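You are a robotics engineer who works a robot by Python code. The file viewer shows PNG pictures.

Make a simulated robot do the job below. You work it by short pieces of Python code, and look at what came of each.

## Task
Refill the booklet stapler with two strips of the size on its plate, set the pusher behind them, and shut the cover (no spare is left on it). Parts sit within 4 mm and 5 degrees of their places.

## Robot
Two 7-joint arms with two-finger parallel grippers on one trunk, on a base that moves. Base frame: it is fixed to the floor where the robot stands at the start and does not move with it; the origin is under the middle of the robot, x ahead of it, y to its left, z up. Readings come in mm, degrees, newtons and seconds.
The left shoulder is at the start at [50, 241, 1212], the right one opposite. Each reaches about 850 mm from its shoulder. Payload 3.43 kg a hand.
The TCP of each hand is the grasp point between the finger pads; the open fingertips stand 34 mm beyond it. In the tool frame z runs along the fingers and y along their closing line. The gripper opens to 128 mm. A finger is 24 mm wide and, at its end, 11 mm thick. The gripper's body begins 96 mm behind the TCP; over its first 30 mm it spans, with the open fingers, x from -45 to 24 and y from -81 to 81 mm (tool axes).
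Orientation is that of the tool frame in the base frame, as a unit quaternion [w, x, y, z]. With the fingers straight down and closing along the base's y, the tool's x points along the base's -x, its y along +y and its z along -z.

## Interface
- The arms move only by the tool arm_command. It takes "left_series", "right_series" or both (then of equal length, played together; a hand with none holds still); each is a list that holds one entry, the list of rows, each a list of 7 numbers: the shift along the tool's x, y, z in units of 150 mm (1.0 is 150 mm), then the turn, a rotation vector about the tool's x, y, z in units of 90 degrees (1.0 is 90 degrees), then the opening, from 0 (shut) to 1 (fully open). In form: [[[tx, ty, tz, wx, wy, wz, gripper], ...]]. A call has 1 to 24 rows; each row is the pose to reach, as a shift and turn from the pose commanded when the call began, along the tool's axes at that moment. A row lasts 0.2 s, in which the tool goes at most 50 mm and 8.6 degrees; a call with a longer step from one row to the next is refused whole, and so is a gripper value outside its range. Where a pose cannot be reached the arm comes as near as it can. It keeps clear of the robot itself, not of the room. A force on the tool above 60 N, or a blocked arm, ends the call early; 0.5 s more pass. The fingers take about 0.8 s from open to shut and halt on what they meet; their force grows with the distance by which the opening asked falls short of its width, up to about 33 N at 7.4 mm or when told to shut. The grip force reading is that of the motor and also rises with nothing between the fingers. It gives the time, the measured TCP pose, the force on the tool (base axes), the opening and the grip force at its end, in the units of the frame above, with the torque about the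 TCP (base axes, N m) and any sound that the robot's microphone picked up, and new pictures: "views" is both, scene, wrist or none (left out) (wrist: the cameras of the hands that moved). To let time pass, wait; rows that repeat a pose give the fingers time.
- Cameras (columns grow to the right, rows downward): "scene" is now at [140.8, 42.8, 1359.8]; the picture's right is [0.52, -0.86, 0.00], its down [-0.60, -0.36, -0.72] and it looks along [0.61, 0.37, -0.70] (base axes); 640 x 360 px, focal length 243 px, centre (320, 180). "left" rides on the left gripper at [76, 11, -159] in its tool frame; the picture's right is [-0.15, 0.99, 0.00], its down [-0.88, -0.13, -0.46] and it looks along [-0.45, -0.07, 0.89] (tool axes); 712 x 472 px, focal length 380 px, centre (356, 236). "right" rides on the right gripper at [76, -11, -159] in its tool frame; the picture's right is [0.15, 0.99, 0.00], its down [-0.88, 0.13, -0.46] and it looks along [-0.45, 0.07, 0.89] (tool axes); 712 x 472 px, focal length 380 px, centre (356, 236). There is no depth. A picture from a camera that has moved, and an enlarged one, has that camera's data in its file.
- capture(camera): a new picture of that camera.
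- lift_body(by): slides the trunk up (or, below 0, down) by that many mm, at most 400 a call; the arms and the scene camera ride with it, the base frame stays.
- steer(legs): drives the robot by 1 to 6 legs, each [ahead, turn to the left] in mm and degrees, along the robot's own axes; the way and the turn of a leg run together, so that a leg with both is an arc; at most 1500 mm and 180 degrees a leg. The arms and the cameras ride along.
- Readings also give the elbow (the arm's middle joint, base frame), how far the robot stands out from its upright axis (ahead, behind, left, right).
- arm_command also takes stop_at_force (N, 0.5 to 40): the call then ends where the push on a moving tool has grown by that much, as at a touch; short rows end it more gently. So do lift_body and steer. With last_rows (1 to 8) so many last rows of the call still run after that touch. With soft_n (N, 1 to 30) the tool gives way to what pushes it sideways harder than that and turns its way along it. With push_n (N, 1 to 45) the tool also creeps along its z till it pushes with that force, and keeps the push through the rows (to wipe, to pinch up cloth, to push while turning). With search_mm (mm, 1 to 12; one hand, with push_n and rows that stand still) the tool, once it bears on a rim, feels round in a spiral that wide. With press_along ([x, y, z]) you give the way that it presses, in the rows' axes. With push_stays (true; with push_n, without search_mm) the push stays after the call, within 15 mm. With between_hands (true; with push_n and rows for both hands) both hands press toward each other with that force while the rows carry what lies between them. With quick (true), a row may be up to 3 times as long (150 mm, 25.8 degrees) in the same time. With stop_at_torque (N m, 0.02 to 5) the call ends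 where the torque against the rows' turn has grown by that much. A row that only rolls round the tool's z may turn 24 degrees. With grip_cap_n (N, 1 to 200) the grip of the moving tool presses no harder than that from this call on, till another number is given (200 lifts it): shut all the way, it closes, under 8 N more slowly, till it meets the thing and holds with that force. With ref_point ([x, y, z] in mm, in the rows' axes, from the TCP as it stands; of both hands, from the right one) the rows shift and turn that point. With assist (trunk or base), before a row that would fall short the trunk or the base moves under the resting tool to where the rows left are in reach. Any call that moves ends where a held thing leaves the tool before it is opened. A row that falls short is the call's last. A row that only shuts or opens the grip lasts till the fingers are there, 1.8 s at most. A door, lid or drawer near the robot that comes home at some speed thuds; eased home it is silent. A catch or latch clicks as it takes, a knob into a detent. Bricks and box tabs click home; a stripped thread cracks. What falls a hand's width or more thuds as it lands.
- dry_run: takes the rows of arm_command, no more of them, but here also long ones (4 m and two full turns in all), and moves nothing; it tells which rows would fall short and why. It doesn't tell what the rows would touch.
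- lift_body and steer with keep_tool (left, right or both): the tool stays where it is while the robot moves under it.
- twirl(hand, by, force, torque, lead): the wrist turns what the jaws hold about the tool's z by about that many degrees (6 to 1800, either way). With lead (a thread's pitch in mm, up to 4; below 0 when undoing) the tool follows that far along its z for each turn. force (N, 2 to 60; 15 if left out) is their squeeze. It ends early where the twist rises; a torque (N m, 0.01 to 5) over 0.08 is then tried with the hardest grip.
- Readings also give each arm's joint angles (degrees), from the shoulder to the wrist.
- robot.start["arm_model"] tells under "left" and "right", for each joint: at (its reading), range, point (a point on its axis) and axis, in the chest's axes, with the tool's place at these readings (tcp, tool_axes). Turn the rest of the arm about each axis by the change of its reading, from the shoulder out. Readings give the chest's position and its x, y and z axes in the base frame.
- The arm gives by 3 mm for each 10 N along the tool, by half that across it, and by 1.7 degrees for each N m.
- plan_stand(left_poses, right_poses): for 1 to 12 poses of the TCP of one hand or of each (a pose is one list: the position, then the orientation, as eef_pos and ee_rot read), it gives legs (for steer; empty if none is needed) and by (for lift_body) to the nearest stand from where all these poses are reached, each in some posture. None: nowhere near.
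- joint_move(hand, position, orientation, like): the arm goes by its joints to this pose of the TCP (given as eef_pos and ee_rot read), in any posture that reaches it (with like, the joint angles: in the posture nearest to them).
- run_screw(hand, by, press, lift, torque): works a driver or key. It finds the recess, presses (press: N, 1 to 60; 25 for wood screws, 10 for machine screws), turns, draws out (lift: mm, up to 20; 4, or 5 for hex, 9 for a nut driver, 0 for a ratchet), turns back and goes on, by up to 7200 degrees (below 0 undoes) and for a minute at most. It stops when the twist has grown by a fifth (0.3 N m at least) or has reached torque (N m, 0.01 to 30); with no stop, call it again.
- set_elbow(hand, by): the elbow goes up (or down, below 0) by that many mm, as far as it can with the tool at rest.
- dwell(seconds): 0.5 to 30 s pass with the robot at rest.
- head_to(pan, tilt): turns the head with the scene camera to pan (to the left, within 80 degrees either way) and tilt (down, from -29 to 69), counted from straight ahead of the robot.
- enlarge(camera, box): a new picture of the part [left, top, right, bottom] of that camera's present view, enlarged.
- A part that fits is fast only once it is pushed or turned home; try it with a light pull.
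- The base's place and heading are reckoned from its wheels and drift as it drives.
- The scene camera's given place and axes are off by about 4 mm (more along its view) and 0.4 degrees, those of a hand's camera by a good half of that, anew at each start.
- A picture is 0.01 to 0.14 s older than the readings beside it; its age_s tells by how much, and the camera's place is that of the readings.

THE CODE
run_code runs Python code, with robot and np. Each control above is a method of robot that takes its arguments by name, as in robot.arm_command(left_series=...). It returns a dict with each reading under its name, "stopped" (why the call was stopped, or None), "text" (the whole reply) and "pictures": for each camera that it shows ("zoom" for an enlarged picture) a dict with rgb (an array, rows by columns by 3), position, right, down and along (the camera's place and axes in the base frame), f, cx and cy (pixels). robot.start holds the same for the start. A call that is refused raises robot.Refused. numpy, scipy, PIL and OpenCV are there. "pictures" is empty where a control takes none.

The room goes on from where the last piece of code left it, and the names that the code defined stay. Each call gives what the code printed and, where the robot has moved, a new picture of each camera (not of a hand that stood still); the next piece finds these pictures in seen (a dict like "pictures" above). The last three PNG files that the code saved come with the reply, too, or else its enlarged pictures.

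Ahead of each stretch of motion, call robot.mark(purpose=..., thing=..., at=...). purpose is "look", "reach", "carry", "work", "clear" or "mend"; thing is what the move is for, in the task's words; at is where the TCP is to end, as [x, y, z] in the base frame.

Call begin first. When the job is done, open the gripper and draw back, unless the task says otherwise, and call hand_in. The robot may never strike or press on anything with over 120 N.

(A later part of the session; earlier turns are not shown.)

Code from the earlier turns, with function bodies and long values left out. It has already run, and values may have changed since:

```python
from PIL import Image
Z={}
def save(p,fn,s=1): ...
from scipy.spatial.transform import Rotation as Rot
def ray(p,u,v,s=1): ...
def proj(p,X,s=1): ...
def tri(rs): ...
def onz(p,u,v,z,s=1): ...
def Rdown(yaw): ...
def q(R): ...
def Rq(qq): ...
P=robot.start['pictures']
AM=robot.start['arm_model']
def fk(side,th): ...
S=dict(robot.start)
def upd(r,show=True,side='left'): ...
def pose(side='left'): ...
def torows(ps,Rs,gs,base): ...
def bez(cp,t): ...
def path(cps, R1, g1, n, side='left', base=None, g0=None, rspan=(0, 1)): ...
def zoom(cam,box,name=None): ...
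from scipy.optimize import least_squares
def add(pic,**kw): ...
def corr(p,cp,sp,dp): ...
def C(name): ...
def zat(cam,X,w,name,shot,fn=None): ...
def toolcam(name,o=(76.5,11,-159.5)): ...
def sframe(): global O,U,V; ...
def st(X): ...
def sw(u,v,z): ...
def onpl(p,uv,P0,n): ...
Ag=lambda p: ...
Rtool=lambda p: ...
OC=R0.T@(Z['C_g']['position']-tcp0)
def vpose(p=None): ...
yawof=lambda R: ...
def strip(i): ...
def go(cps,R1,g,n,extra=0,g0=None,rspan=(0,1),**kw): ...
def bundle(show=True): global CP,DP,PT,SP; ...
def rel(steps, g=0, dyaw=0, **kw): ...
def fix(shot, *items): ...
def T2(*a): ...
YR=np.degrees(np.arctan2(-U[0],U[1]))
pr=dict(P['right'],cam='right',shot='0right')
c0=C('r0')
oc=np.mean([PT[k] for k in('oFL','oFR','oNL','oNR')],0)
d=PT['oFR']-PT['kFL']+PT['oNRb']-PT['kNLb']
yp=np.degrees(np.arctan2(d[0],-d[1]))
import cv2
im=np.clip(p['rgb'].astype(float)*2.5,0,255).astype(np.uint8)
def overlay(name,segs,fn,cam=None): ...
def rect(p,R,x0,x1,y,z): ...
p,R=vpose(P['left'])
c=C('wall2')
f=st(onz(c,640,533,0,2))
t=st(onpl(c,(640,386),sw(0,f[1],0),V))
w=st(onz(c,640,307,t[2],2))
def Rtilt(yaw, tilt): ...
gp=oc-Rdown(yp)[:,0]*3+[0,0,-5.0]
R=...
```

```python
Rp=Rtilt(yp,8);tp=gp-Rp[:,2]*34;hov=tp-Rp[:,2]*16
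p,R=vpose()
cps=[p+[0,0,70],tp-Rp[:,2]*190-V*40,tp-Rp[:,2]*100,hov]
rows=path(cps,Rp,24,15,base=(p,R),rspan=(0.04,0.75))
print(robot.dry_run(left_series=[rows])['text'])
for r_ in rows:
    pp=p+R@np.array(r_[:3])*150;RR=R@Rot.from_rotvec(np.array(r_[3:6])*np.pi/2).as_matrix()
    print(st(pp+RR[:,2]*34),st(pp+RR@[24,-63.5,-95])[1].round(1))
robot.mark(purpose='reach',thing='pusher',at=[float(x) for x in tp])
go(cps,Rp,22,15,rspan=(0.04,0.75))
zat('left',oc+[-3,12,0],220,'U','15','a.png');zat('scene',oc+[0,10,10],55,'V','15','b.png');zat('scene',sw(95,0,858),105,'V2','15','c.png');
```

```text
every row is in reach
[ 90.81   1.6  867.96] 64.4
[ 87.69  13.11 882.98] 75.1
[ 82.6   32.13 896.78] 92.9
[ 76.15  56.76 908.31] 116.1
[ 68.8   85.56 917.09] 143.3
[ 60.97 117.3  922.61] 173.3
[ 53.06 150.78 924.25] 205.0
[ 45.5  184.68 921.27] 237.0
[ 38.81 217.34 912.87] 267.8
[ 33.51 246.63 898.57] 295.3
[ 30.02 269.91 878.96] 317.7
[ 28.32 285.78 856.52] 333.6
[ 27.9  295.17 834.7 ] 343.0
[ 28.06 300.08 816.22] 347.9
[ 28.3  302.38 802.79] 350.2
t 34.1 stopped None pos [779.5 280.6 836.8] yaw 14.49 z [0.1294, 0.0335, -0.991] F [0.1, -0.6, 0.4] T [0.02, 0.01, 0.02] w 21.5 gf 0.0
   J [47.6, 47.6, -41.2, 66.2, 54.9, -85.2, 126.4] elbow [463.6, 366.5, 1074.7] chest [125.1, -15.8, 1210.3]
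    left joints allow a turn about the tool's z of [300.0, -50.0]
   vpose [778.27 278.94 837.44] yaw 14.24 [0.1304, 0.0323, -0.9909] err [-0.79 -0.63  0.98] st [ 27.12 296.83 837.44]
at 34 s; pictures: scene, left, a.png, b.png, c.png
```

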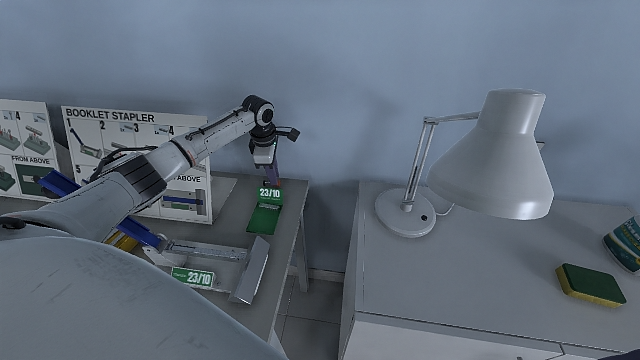

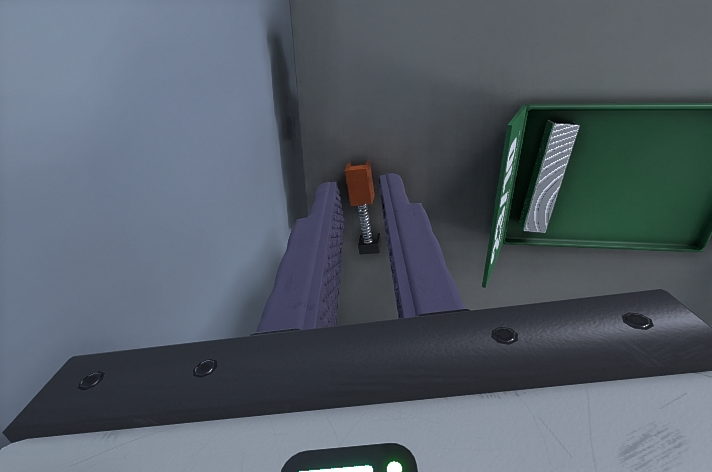

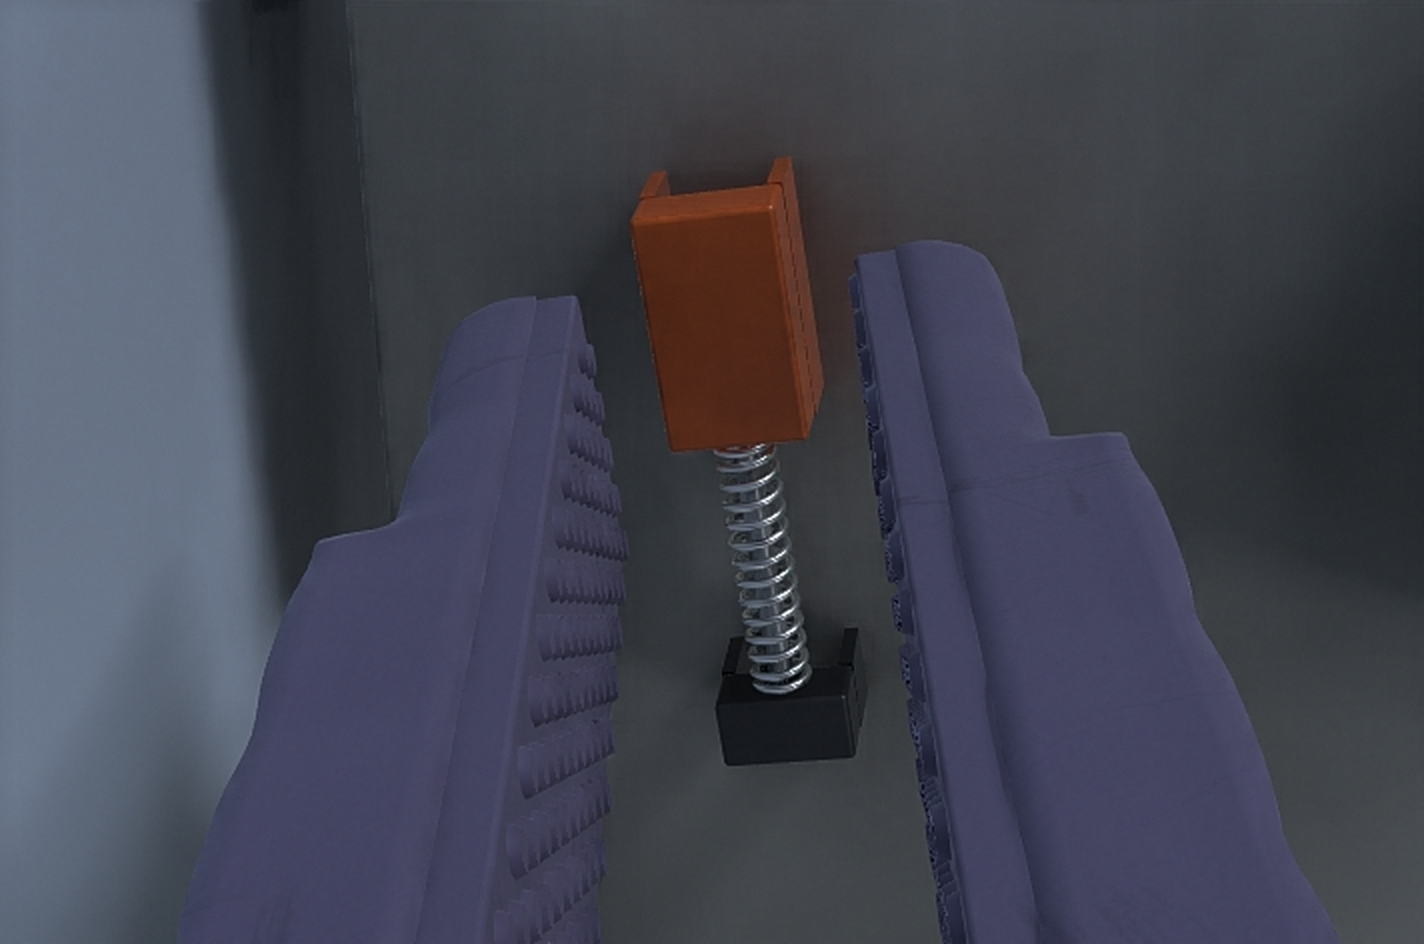

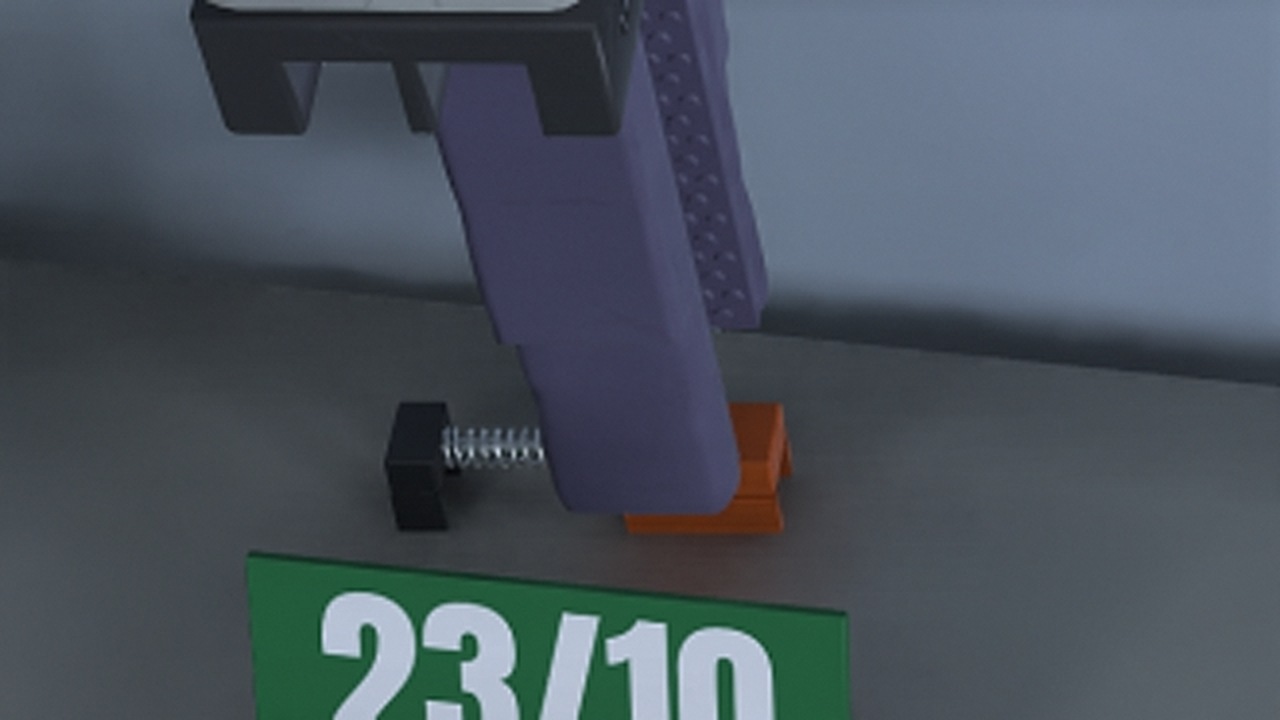

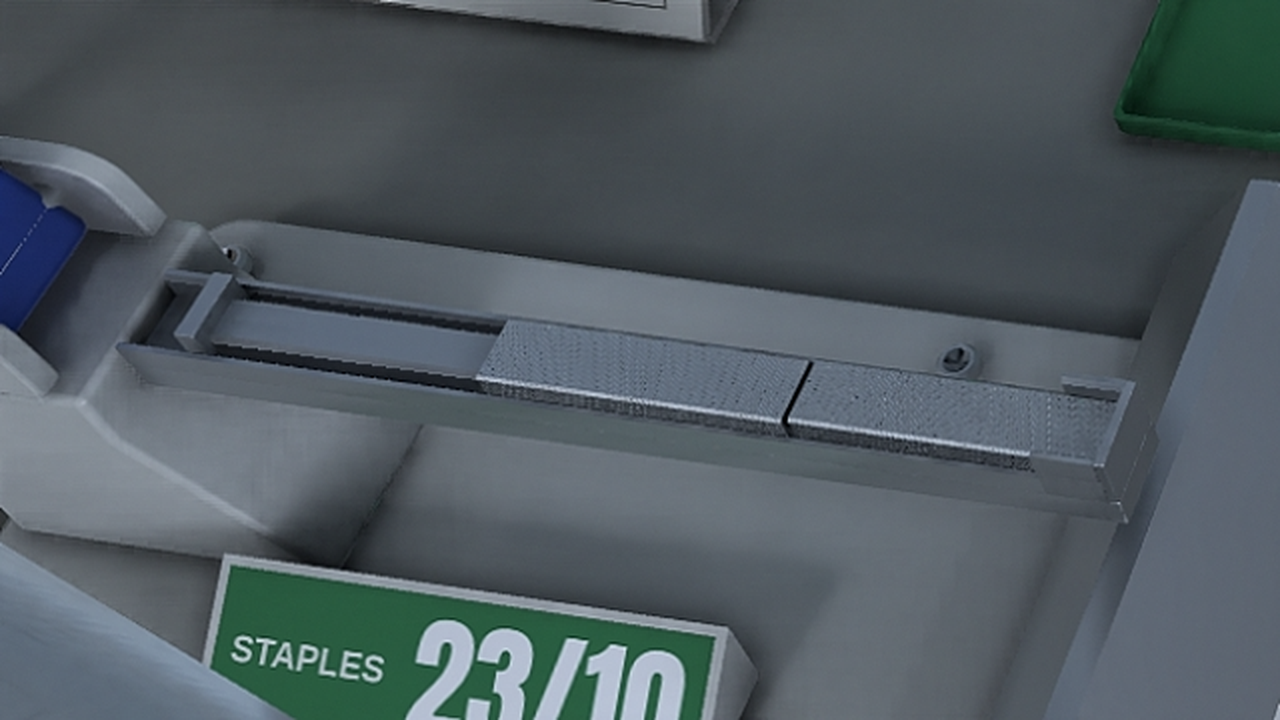

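```python
add('U',oFR=(630,219),oNR=(775,203),oFL=(668,452),oNL=(809,440),kFL=(723,766),kFR=(715,703),kNL=(855,757),kNR=(847,693),oNRb=(792,156),f15=(576,295))
add('V',oFR=(782,404),oNR=(770,462),kFL=(400,403),kFR=(446,403),kNL=(385,461),kNR=(432,461),oNRb=(783,534),kNLb=(398,529),lidL=(248,550),lidR=(848,611),f15=(757,327))
add('V2',noseN=(1103,466),noseF=(1136,381),screw3=(957,358),stopNF=(194,338),stopFF=(232,274),pTL=(224,554),pTR=(727,627))
bundle(['o','k','f15','stop'])
c=C('V2');print([st(onz(c,*uv,O[2]-3.8,2)) for uv in [(474,379),(507,319),(782,420),(809,360),(787,421),(814,361)]])
def cpose(nm):
    c=C(nm);R=Rot.from_rotvec(np.radians(SP[Z[nm]['shot']][3:])).as_matrix()@Rtool(Z[nm]);return c,R
c,R=cpose('U');a=onpl(c,(576,295),PT['f15'],R[:,2]);b=onpl(c,(857,255),PT['f15'],R[:,2]);print(a,b,np.linalg.norm(a-b))
tip=(a+b)/2-R[:,0]*12
oc=np.mean([PT[k] for k in('oFL','oFR','oNL','oNR')],0)
d=PT['oFR']-PT['kFL']+PT['oNR']-PT['kNL'];yp=np.degrees(np.arctan2(d[0],-d[1]));print(yp,np.linalg.norm(d)/2,yawof(R))
print('oc in tool from tip',R.T@(oc-tip))
r=robot.dry_run(left_series=[torows([sw(138,0,900)],[Rtilt(YR,8)],[0],vpose())]);print({k:v for k,v in r.items() if k!='pictures'})
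```

```text
rms 0.5375052263953333 max 2.8509347502577898
  big ('oNR', 'B_g', (793, 87)) [-2.81  0.41]
  big ('noseFb', 'D_nose', (622, 270)) [ 2.16 -2.85]
scene [ 0.17  0.3  -1.78  0.06  0.17  0.36]
left [-1.74  0.42  0.24  0.06 -0.17 -0.02]
right [-1.1   0.85  2.73 -0.07 -0.09  0.09]
0left [-0.2  -0.15 -0.23 -0.02  0.04 -0.  ]
15left [ 0.03  0.53 -0.05  0.02 -0.    0.04]
1left [0.07 0.07 0.03 0.04 0.01 0.02]
2left [-0.71  0.25 -0.06 -0.01 -0.01 -0.01]
3left [ 0.5  -0.72  0.35 -0.02 -0.02 -0.03]
5left [ 0.18  0.09  0.    0.05 -0.   -0.02]
len 179.89752865969837
[486.95 216.1  862.56] [-0.11975538108477923, 0.9928034290337837, 0.0] 6.877985142353016
f15 [797.75 271.96 804.05] [ 18.24 315.25 804.05]
kFL [781.61 322.25 791.85] [ 70.1  305.25 791.85]
kFR [783.17 315.72 791.85] [ 63.43 306.02 791.85]
kNL [769.26 318.67 792.54] [ 68.03 292.56 792.54]
kNLb [768.69 318.72 778.76] [ 68.14 292.01 778.76]
kNR [770.91 311.95 792.52] [ 61.16 293.39 792.52]
oFL [790.08 290.31 791.91] [ 37.38 309.84 791.91]
oFR [795.44 269.1  791.89] [ 15.68 312.62 791.89]
oNL [777.72 286.98 792.02] [ 35.55 297.17 792.02]
oNR [783.14 265.77 791.96] [ 13.85 300.01 791.96]
oNRb [783.09 265.73 778.39] [ 13.81 299.95 778.39]
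stopFF [471.98 395.51 859.58] [179.91   6.62 859.58]
stopNF [458.84 393.89 859.33] [179.88  -6.62 859.33]
[array([123.51,  -6.86, 858.76]), array([123.74,   5.67, 858.76]), array([ 63.18,  -6.49, 858.76]), array([ 63.55,   5.74, 858.76]), array([ 62.18,  -6.54, 858.76]), array([ 62.53,   5.68, 858.76])]
[797.77 271.94 804.06] [775.27 266.19 800.9 ] 23.441396797547842
14.644655404022584 54.805969124897196 14.279783367459256
oc in tool from tip [ 3.31 -0.85 10.74]
{'stopped': None, 'text': 'every row is in reach', 'every row is in reach': ''}
at 34 s; pictures: scene
```

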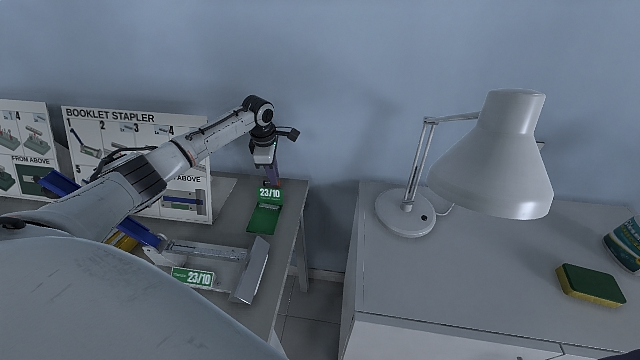

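```python
c=C('B_cov')
print('pin',st(PT['pin']))
for hw in (11,12,13):
    print(hw,[st(onpl(c,uv,sw(0,v,0),V)) for uv,v in [((266,69),hw),((982,524),hw),((143,160),-hw),((166,143),-hw),((927,592),-hw),((1066,595),hw),((1027,659),-hw)]])
Rc=np.array(S['chest axes']).T;pc=np.array(S['chest position'])
rng=np.array(AM['left']['range'])
def ik(p,R,th0,ez=None):
    def res(th):
        a,B,pts=fk('left',th);a=Rc@a+pc;B=Rc@B
        e=[] if ez is None else [((Rc@pts[3]+pc)[2]-ez)*0.02]
        return np.r_[a-p,Rot.from_matrix(B.T@R).as_rotvec()*300,e,(th-th0)*1e-3]
    s=least_squares(res,np.clip(th0,rng[:,0]+1.1,rng[:,1]-1.1),bounds=(rng[:,0]+1,rng[:,1]-1));pts=fk('left',s.x)[2]@Rc.T+pc
    return s.x,pts,np.abs(s.fun[:6]).max()
th0=np.array(S['left_joint angles'])
for nm,(p,R) in dict(pick=(tp,Rp),mid=(sw(70,170,950),Rtilt(11,6)),rail=(sw(138,0,892),Rtilt(YR,8)),rail0=(sw(138,0,892),Rtilt(YR,0))).items():
    th=th0
    for ez in (1075,1125,1175,1225,1275,1325,1375):
        th,pts,e=ik(p,R,th,ez);print(nm,th.round(0),pts[3].round(0),round(e,2))
```

```text
pin [219.52 -21.01 867.41]
11 [array([ 316.42,   11.  , 1070.63]), array([220.1 ,  11.  , 900.72]), array([ 337.19,  -11.  , 1058.59]), array([ 324.06,  -11.  , 1066.  ]), array([224.08, -11.  , 897.35]), array([211.16,  11.  , 863.84]), array([209.8 , -11.  , 863.33])]
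12 [array([ 318.47,   12.  , 1069.48]), array([221.77,  12.  , 898.9 ]), array([ 334.86,  -12.  , 1059.89]), array([ 321.78,  -12.  , 1067.27]), array([222.23, -12.  , 899.35]), array([212.79,  12.  , 861.88]), array([208.02, -12.  , 865.48])]
13 [array([ 320.53,   13.  , 1068.34]), array([223.44,  13.  , 897.09]), array([ 332.52,  -13.  , 1061.2 ]), array([ 319.5 ,  -13.  , 1068.54]), array([220.38, -13.  , 901.36]), array([214.43,  13.  , 859.92]), array([206.23, -13.  , 867.63])]
pick [ 49.  47. -45.  64.  56. -81. 127.] [ 465.  367. 1075.] 0.0
pick [ 64.  53. -75.  64.  73. -71. 132.] [ 478.  381. 1125.] 0.0
pick [  82.   53. -108.   64.   90.  -60.  134.] [ 494.  375. 1175.] 0.0
pick [  98.   45. -141.   64.  113.  -47.  131.] [ 513.  346. 1225.] 0.0
pick [ 100.   44. -146.   64.  118.  -45.  129.] [ 517.  339. 1233.] 0.01
pick [ 100.   44. -146.   64.  118.  -45.  129.] [ 517.  339. 1233.] 0.02
pick [ 100.   44. -146.   64.  118.  -45.  129.] [ 517.  339. 1233.] 0.03
mid [  21.   61.   -6.  106.   63. -109.  134.] [ 382.  443. 1075.] 0.0
mid [ 27.  71. -20. 106.  72. -98. 138.] [ 379.  466. 1125.] 0.0
mid [ 50.  80. -50. 106.  79. -88. 141.] [ 379.  477. 1175.] 0.0
mid [ 110.   81. -117.  106.   86.  -79.  142.] [ 383.  478. 1225.] 0.0
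mid [ 135.   77. -146.  106.   91.  -72.  142.] [ 386.  472. 1256.] 0.01
mid [ 135.   77. -146.  106.   91.  -72.  142.] [ 386.  472. 1257.] 0.02
mid [ 135.   77. -146.  106.   91.  -72.  142.] [ 386.  472. 1257.] 0.03
rail [ 130.  131. -133.  137.   60.  -95.  125.] [ 169.  474. 1075.] 0.0
rail [ 117.  125. -127.  137.   64.  -85.  130.] [ 175.  495. 1125.] 0.0
rail [ 101.  119. -118.  137.   67.  -76.  134.] [ 187.  507. 1175.] 0.0
rail [  80.  115. -104.  137.   70.  -66.  138.] [ 205.  512. 1225.] 0.0
rail [ 55. 115. -86. 137.  71. -56. 142.] [ 230.  507. 1275.] 0.0
rail [ 29. 117. -67. 137.  73. -44. 147.] [ 263.  491. 1325.] 0.0
rail [  4. 125. -52. 137.  72. -30. 155.] [ 308.  457. 1375.] 0.0
rail0 [ 136.  126. -137.  131.   66. -102.  126.] [ 203.  481. 1075.] 0.0
rail0 [ 123.  119. -131.  131.   71.  -92.  130.] [ 208.  500. 1125.] 0.0
rail0 [ 104.  113. -119.  131.   75.  -82.  133.] [ 219.  511. 1175.] 0.0
rail0 [  78.  110. -100.  131.   79.  -72.  135.] [ 235.  513. 1225.] 0.0
rail0 [ 47. 110. -76. 131.  83. -61. 137.] [ 257.  506. 1275.] 0.0
rail0 [ 20. 115. -56. 131.  87. -49. 138.] [ 287.  488. 1325.] 0.0
rail0 [ -2. 125. -44. 131.  93. -34. 138.] [ 329.  450. 1375.] 0.0
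at 34 s; pictures: none, as the robot has not moved
```

```python
COV=np.array([sw(222+t*98+o*13,v,899+t*169.5-o*8) for t in np.linspace(0,1,15) for v in(-12,12) for o in (0,1)])
def segd(a,b):
    d=b-a;t=np.clip((COV-a)@d/(d@d),0,1);return np.linalg.norm(COV-a-t[:,None]*d,axis=1).min()
cpsB=[tp,tp-Rp[:,2]*130,sw(10,160,960),sw(10,30,950),sw(110,0,945),sw(138,0,912)]
for t in np.linspace(0,1,13):
    p=bez(cpsB,t);R=Rtilt(yp+(YR-yp)*t,8-8*max(0,2*t-1));th=th0;o=[]
    for ez in (1025,1075,1125,1175,1250):
        th,pts,e=ik(p,R,th,ez);o.append((int(pts[3][2]),int(min(segd(pts[1],pts[3]),segd(pts[3],pts[5]),segd(pts[5],p)))))
    print(st(p).round(0),o)
```

```text
[ 28. 300. 821.] [(1025, 157), (1074, 148), (1124, 162), (1174, 194), (1232, 261)]
[ 27. 286. 867.] [(1025, 151), (1074, 138), (1124, 147), (1174, 172), (1249, 246)]
[ 24. 260. 899.] [(1025, 139), (1074, 125), (1124, 131), (1174, 155), (1249, 224)]
[ 22. 227. 922.] [(1025, 125), (1074, 112), (1124, 117), (1174, 142), (1249, 209)]
[ 22. 190. 936.] [(1030, 110), (1074, 102), (1124, 106), (1174, 133), (1249, 200)]
[ 25. 151. 944.] [(1039, 102), (1074, 98), (1124, 102), (1174, 130), (1249, 195)]
[ 33. 113. 947.] [(1043, 107), (1074, 104), (1124, 109), (1174, 136), (1244, 190)]
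[ 44.  78. 947.] [(1048, 119), (1074, 118), (1124, 123), (1174, 146), (1209, 168)]
[ 61.  49. 944.] [(1162, 152), (1162, 152), (1162, 152), (1174, 157), (1249, 171)]
[ 80.  26. 940.] [(1100, 148), (1100, 148), (1124, 148), (1174, 148), (1249, 148)]
[102.  11. 933.] [(1044, 125), (1074, 125), (1124, 125), (1174, 125), (1249, 125)]
[122.   2. 924.] [(1040, 103), (1074, 103), (1124, 103), (1174, 103), (1249, 103)]
[138.  -0. 912.] [(1033, 85), (1074, 85), (1124, 85), (1174, 85), (1249, 85)]
at 34 s; pictures: none, as the robot has not moved
```

```python
p=zoom('scene',[0,95,280,252],'elb');p['shot']='15scene'
pts=fk('left',th0)[2]@Rc.T+pc;c=C('elb')
def circ(X,r):
    d=X-c['position'];d/=np.linalg.norm(d);a=np.cross(d,[0,0,1]);a/=np.linalg.norm(a);b=np.cross(d,a)
    return [X+r*(a*np.cos(t)+b*np.sin(t)) for t in np.linspace(0,2*np.pi,50)]
overlay('elb',[(circ(pts[3],50),(255,0,0)),(circ(pts[3],100),(255,255,0)),(circ(pts[4],50),(0,255,0)),(circ((pts[3]*2+pts[2])/3,50),(0,255,0)),([sw(222,12,899),sw(320,12,1068.5),sw(320,-12,1068.5),sw(335,-12,1060)],(255,0,255))],'a.png')
```

```text
at 34 s; pictures: a.png
```

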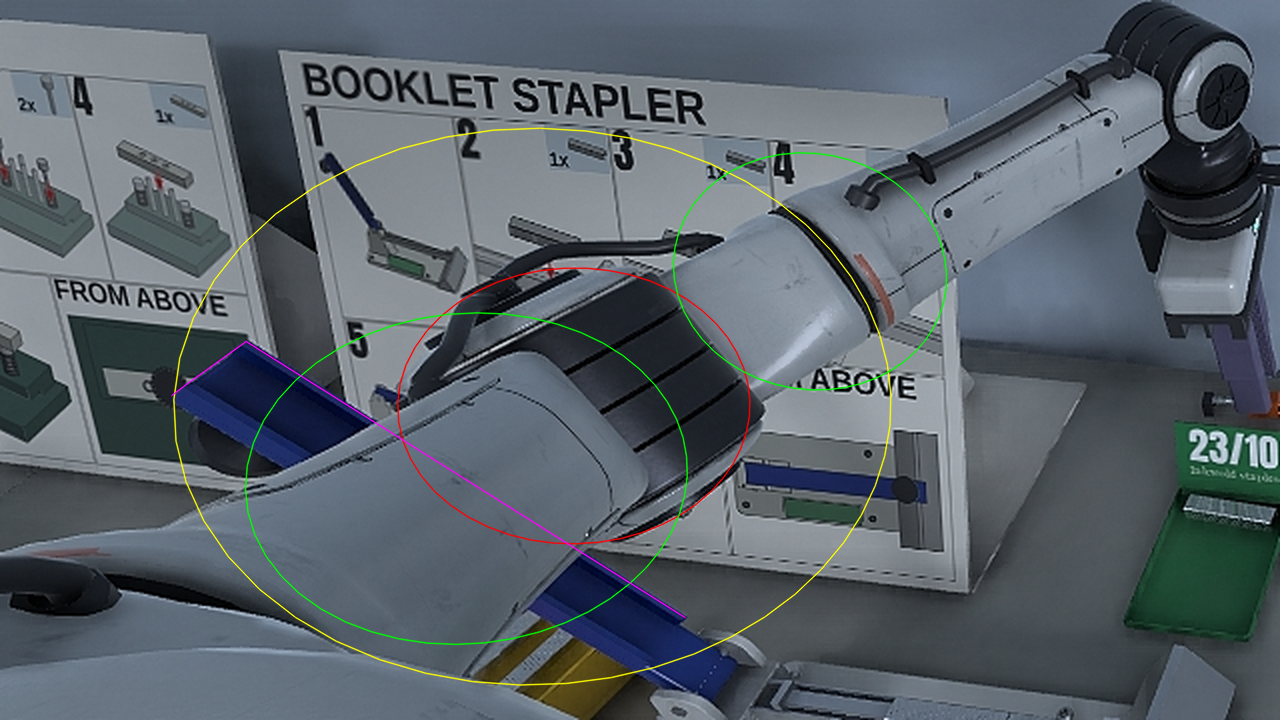

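```python
rows=[[0,-0.5*min(1,s*2)/150,16.2*s/150,0,0,-0.3*s/90,22/128] for s in (0.28,0.58,0.84,1)]
r=upd(robot.arm_command(left_series=[rows],stop_at_force=5))
zat('left',oc+[-3,12,0],220,'W','16','a.png')
if not r['stopped']:
    r=upd(robot.arm_command(left_series=[[[0,0,0,0,0,0,0]]],grip_cap_n=12))
zat('left',oc+[-3,12,0],220,'X','17','b.png');zat('scene',oc+[0,10,10],55,'Y','17','c.png');
```

```text
t 35.4 stopped None pos [781.6 279.7 820. ] yaw 14.90 z [0.1293, 0.034, -0.991] F [-0.9, 0.8, -0.1] T [0.03, 0.02, -0.02] w 21.5 gf 0.1
   J [47.0, 46.0, -41.5, 63.1, 53.9, -82.9, 125.8] elbow [463.7, 361.5, 1066.0] chest [125.1, -15.8, 1210.3]
    left joints allow a turn about the tool's z of [300.0, -50.0]
t 36.6 stopped None pos [781.8 279.4 821.2] yaw 14.90 z [0.1293, 0.034, -0.991] F [-0.5, 0.0, 2.4] T [0.02, 0.01, -0.02] w 12.8 gf 9.8
   J [47.1, 46.0, -41.5, 63.3, 53.9, -83.0, 125.8] elbow [463.7, 361.5, 1066.0] chest [124.9, -15.9, 1210.3]
    left_mean force [-0.03, 0.04, 0.85]
    right_mean force [0.16, 0.16, -0.12]
    left joints allow a turn about the tool's z of [300.0, -50.0]
at 37 s; pictures: scene, left, a.png, b.png, c.png
```

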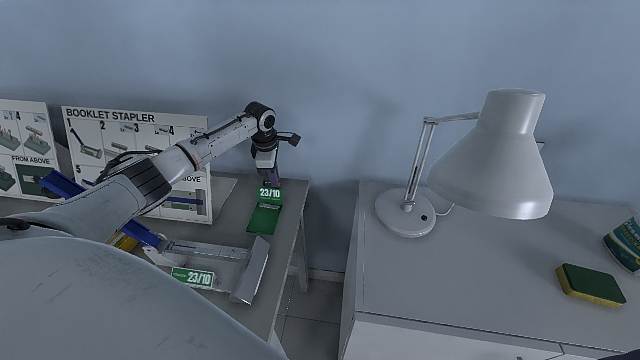

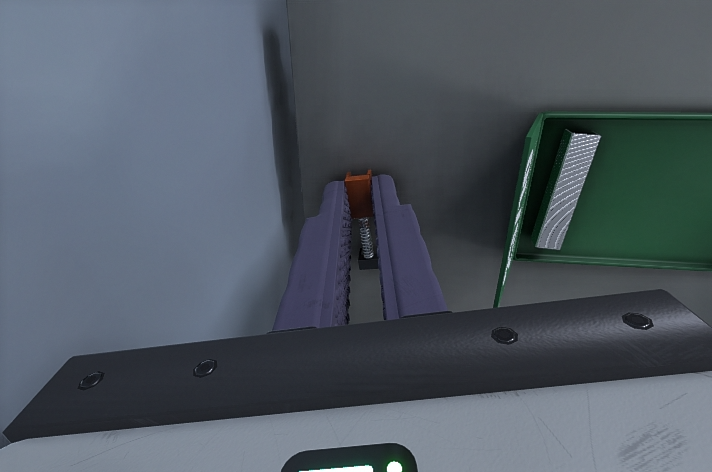

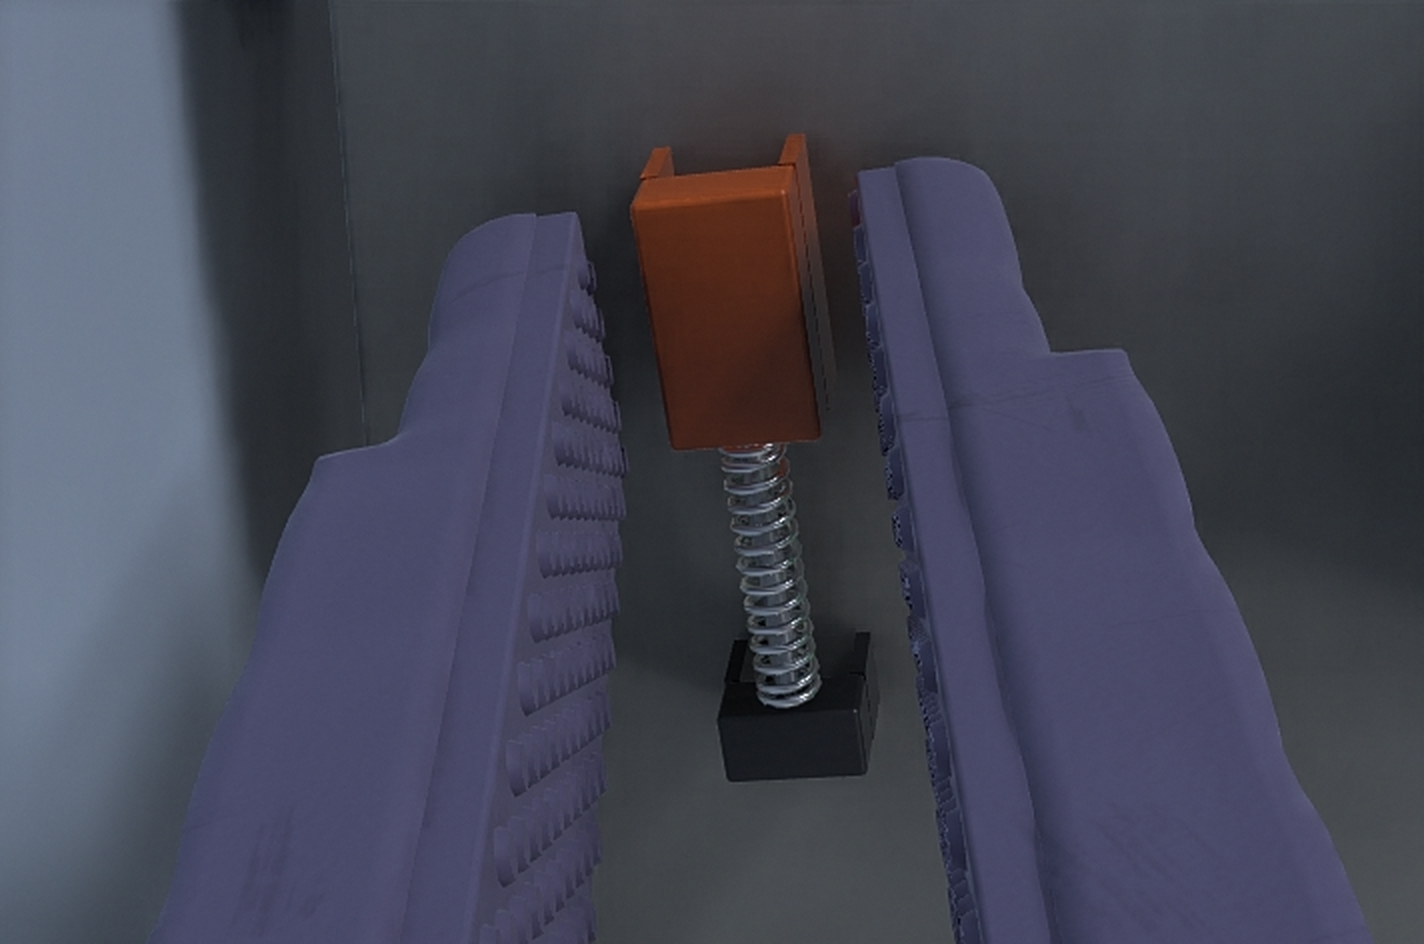

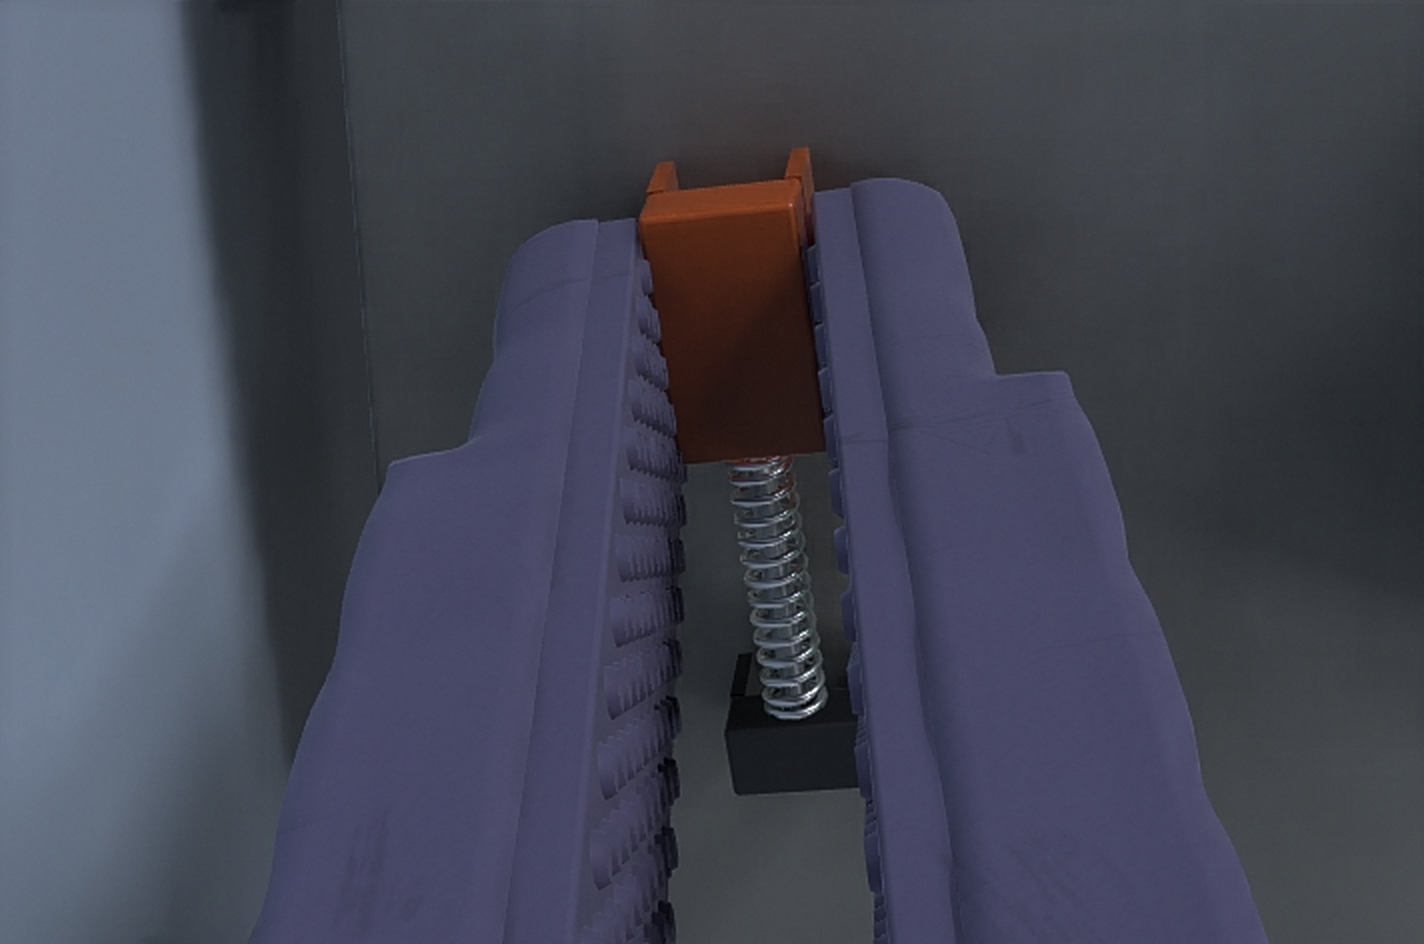

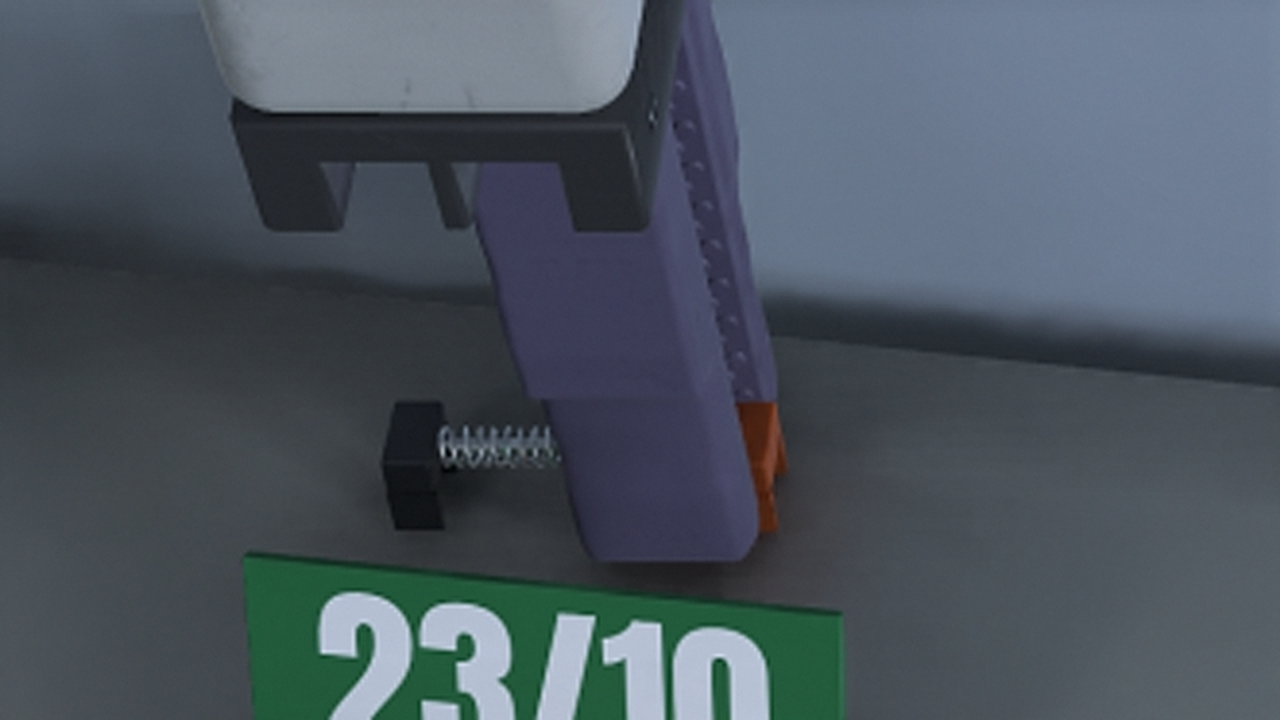

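```python
YR=np.degrees(np.arctan2(-U[0],U[1]))
Rr=Rtilt(YR,7.7);hov=sw(138.5,0,872.5)-Rr[:,2]*34
p,R=vpose()
cps=[p-Rp[:,2]*130,sw(10,160,965),sw(15,35,955),sw(115,-8,950),hov]
print(robot.dry_run(left_series=[path(cps,Rr,0,20,base=(p,R))])['text'])
robot.mark(purpose='carry',thing='pusher',at=[float(x) for x in hov-[0,0,15]])
go(cps,Rr,0,20)
zat('left',sw(125,0,862),400,'a1','18','a.png');zat('scene',sw(110,0,860),120,'a2','18','b.png');zat('left',sw(152,0,868),200,'a3','18','c.png');
```

```text
every row is in reach
t 41.1 stopped None pos [469.6 355.2 906. ] yaw 6.80 z [0.1338, 0.0094, -0.991] F [1.0, 1.2, -0.3] T [-0.04, 0.0, -0.01] w 12.4 gf 10.1
   J [23.6, 121.6, -62.4, 137.3, 77.9, -40.7, 144.2] elbow [263.7, 476.9, 1352.4] chest [125.2, -16.8, 1210.9]
    left joints allow a turn about the tool's z of [360.0, -30.0]
   vpose [467.54 355.26 905.99] yaw 6.77 [0.1328, 0.0096, -0.9911] err [ 1.69  2.21 -0.21] st [140.49  -2.61 905.99]
at 41 s; pictures: scene, left, a.png, b.png, c.png
```

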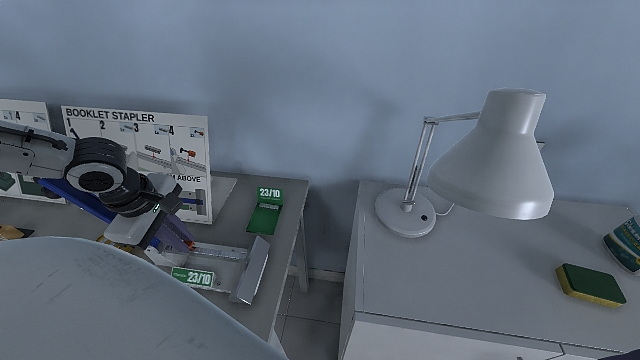

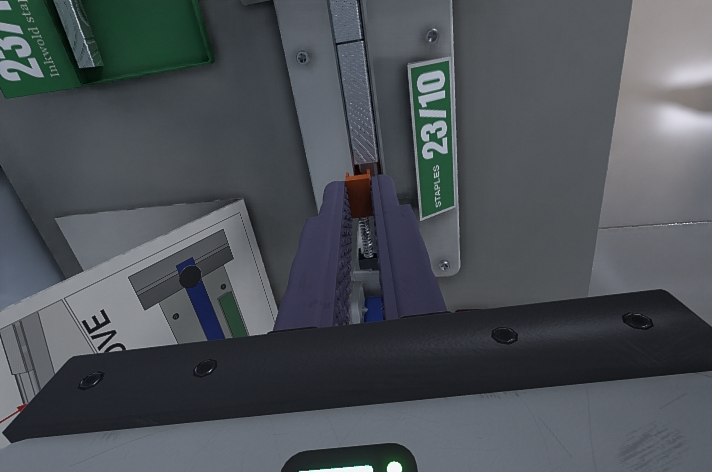

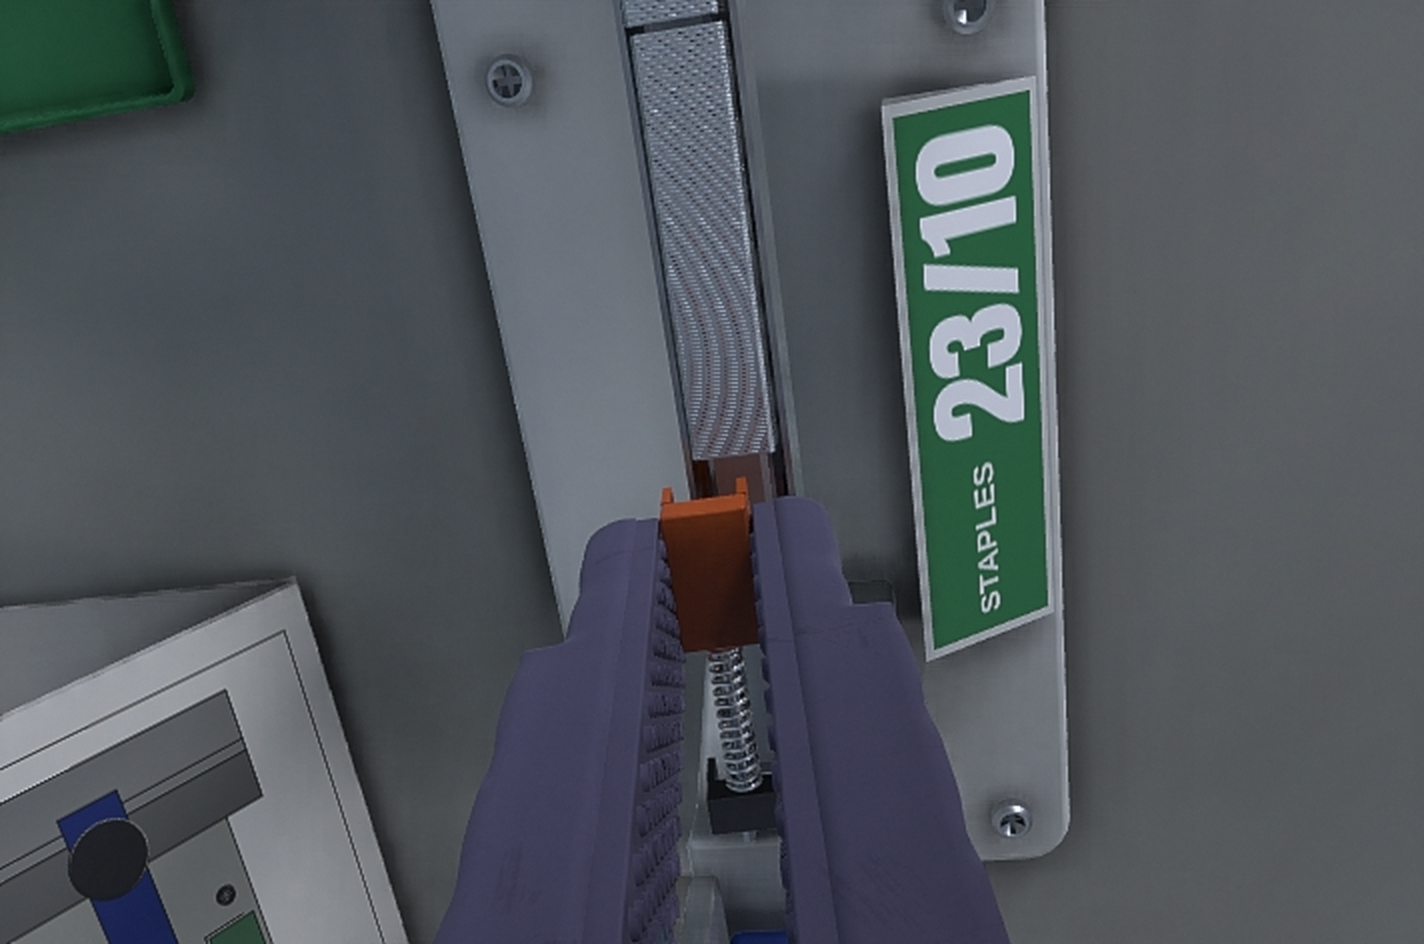

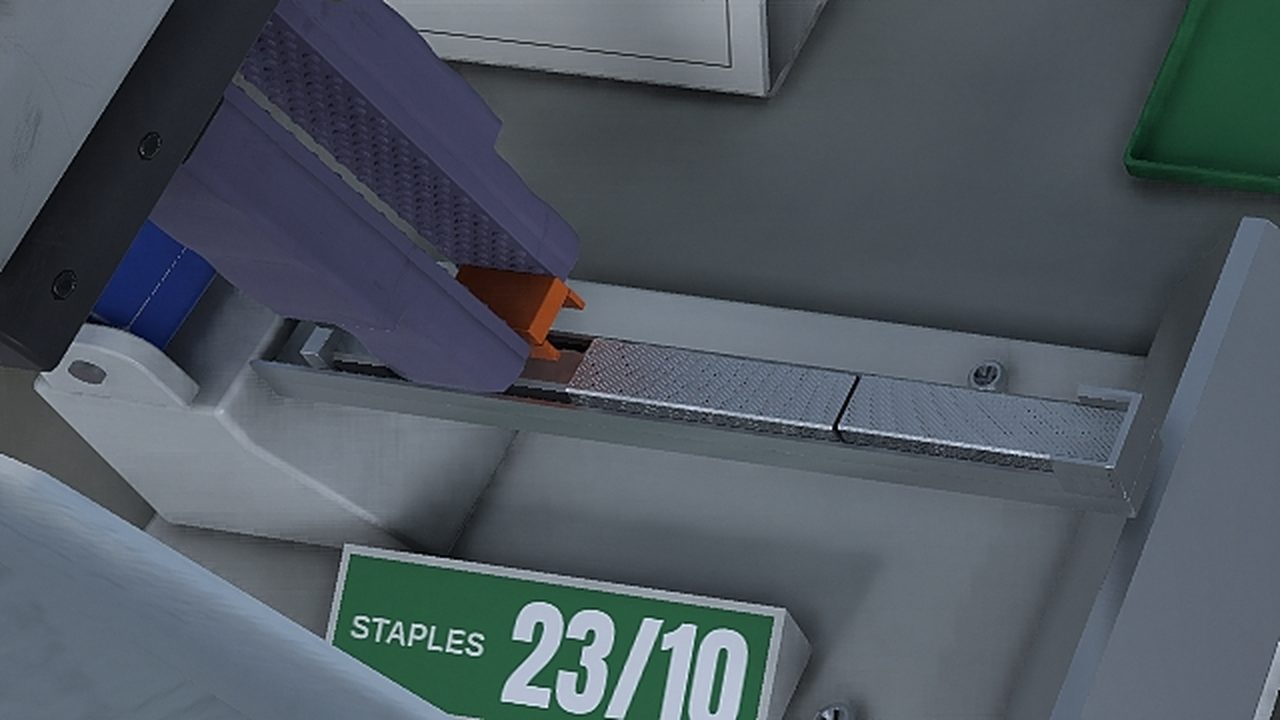

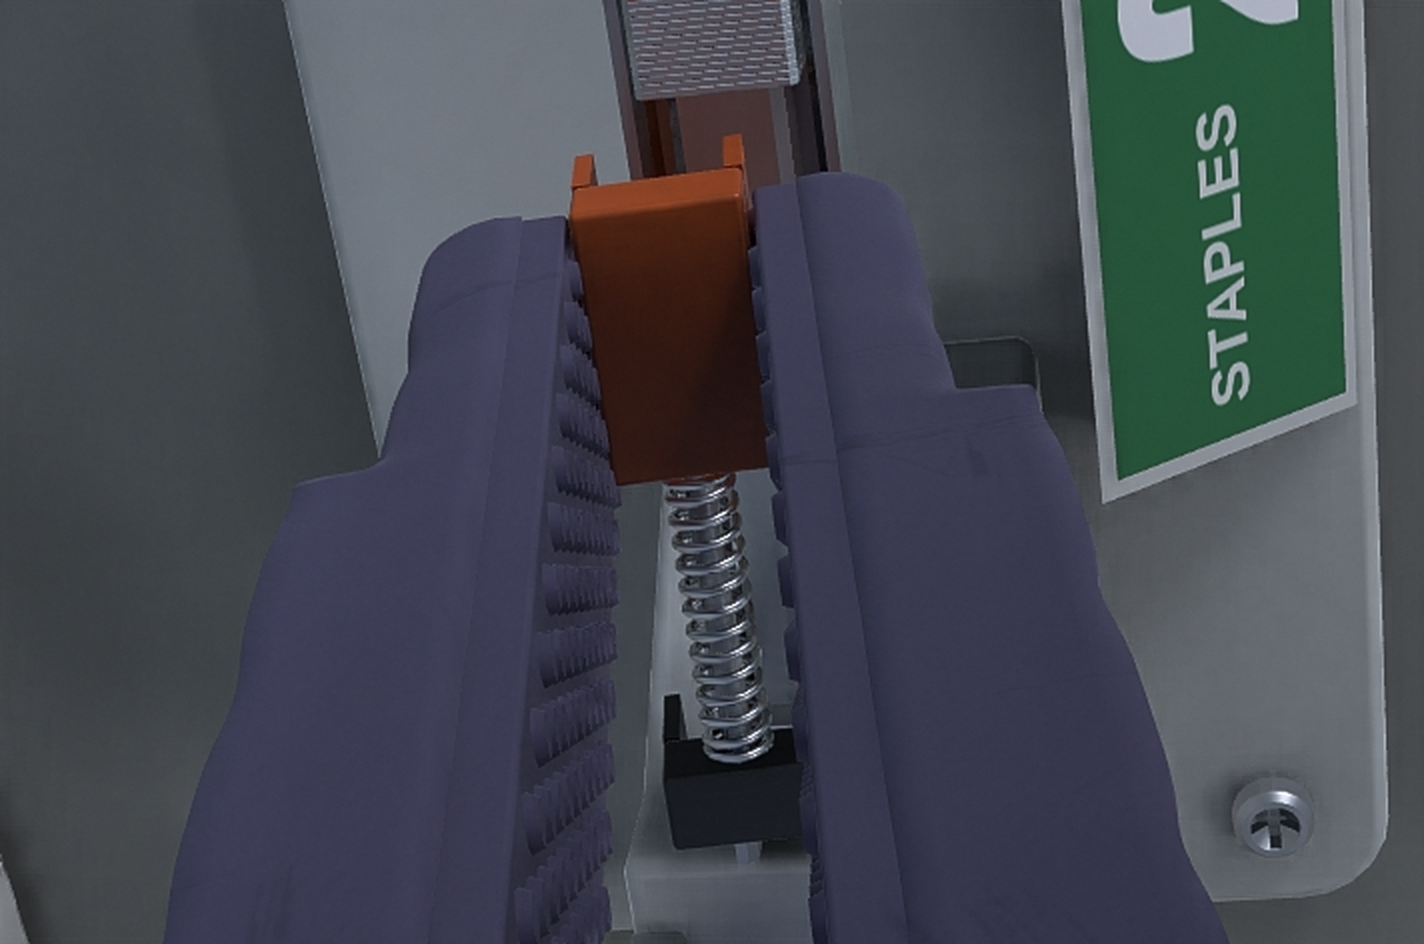

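```python
fix('18left',('a1',dict(screw3=(507,80),screw1=(967,11),pBR=(1035,76),pTR=(881,106),pTL=(926,662),pBL=(1054,612),screw2=(1012,822))))
fix('18scene',('a2',dict(noseN=(1116,469),noseF=(1143,394),screw3=(985,374),pTL=(345,544),pTR=(785,608),pin=(86,371),stopNF=(318,356))))
PM=dict(FR=(0,6.4,0),NR=(0,-6.4,0),FRb=(0,6.4,-13.5),NRb=(0,-6.4,-13.5),kFL=(54.9,6.4,0),kFR=(48.2,6.4,0),kFRb=(48.2,6.4,-13.5),kNL=(54.9,-6.4,0),kNR=(48.2,-6.4,0),kNRb=(48.2,-6.4,-13.5),FL=(22,6.4,0),NL=(22,-6.4,0))
B=np.stack([U,V,[0,0,1]],1)
def fitp(items,x0):
    def pts(x): 
        Rm=Rot.from_rotvec(np.radians(x[3:])).as_matrix();return {k:x[:3]+Rm@np.array(v) for k,v in PM.items()}
    def res(x):
        X=pts(x);return np.concatenate([proj(C(c),sw(*X[k]),2)-uv for c,d in items for k,uv in d.items()])
    s=least_squares(res,x0);print('pose',s.x,'sd',1.2*np.sqrt(np.diag(np.linalg.inv(s.jac.T@s.jac))),'res',s.fun.round(1));X=pts(s.x)
    print('front bottom',(X['FRb']+X['NRb'])/2,'rear top',(X['kFL']+X['kNL'])/2);return s.x
x18=fitp([('a3',dict(FR=(572,219),NR=(746,192),FRb=(574,156),NRb=(742,134),kFL=(674,851),kFR=(665,779),kFRb=(665,696))),('a2',dict(FR=(557,275),NR=(527,330),FRb=(586,304),NRb=(556,360)))],[125,0,877,0,0,0])
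fitp([('W',dict(FR=(630,208),NR=(786,190),FRb=(654,148),NRb=(805,133),kFL=(727,783),kFR=(718,717),kFRb=(734,641),kNL=(867,773),kNR=(859,707),kNRb=(871,632),FL=(671,451),NL=(822,438)))],[14,306,792,0,0,-8])
print([st(onz(C('a3'),*uv,858.8,2)) for uv in [(636,101),(799,82)]])
c,R=cpose('a3');print(B.T@R)
```

```text
18left [ 0.49 -0.23  0.16 -0.04 -0.05  0.07] res [-0.74  2.23  1.32 -3.95 -0.43  0.93  0.05  1.59  0.93 -0.94 -1.47 -0.3  -0.08  0.4 ]
18scene [ 0.03  0.04 -0.03 -0.01 -0.    0.  ] res [-1.39 -0.66  0.08  0.12  0.63  0.12 -0.34  0.3   0.44  0.12  0.63  0.59 -0.05 -0.54]
pose [125.48   2.06 878.87   7.27   1.37   0.28] sd [0.11 0.08 0.3  0.28 0.18 0.08] res [-1.6 -2.   0.1  1.2  2.1  0.7 -0.3 -0.   1.6 -1.8 -1.   1.  -0.7  0.4 -0.9  0.   0.3  2.3 -1.4 -2.1  0.7 -1.5]
front bottom [125.16   3.77 865.49] rear top [180.37   2.41 877.58]
pose [ 13.98 305.89 791.95   0.31   0.44  -7.9 ] sd [0.16 0.08 0.45 0.26 0.23 0.08] res [-0.9 -3.2  1.3 -0.7  0.1  1.2 -1.5  1.   0.2 -2.8 -1.5  0.1  0.6 -0.4  1.4 -0.3  0.5  1.7 -0.6 -0.   0.3  1.1  0.2  2.3]
front bottom [ 13.88 305.97 778.45] rear top [ 68.36 298.35 791.51]
[array([123.42,   6.25, 858.8 ]), array([123.28,  -6.7 , 858.8 ])]
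[[-1.   -0.   -0.01]
 [-0.   -0.99  0.13]
 [ 0.01 -0.13 -0.99]]
at 41 s; pictures: none, as the robot has not moved
```

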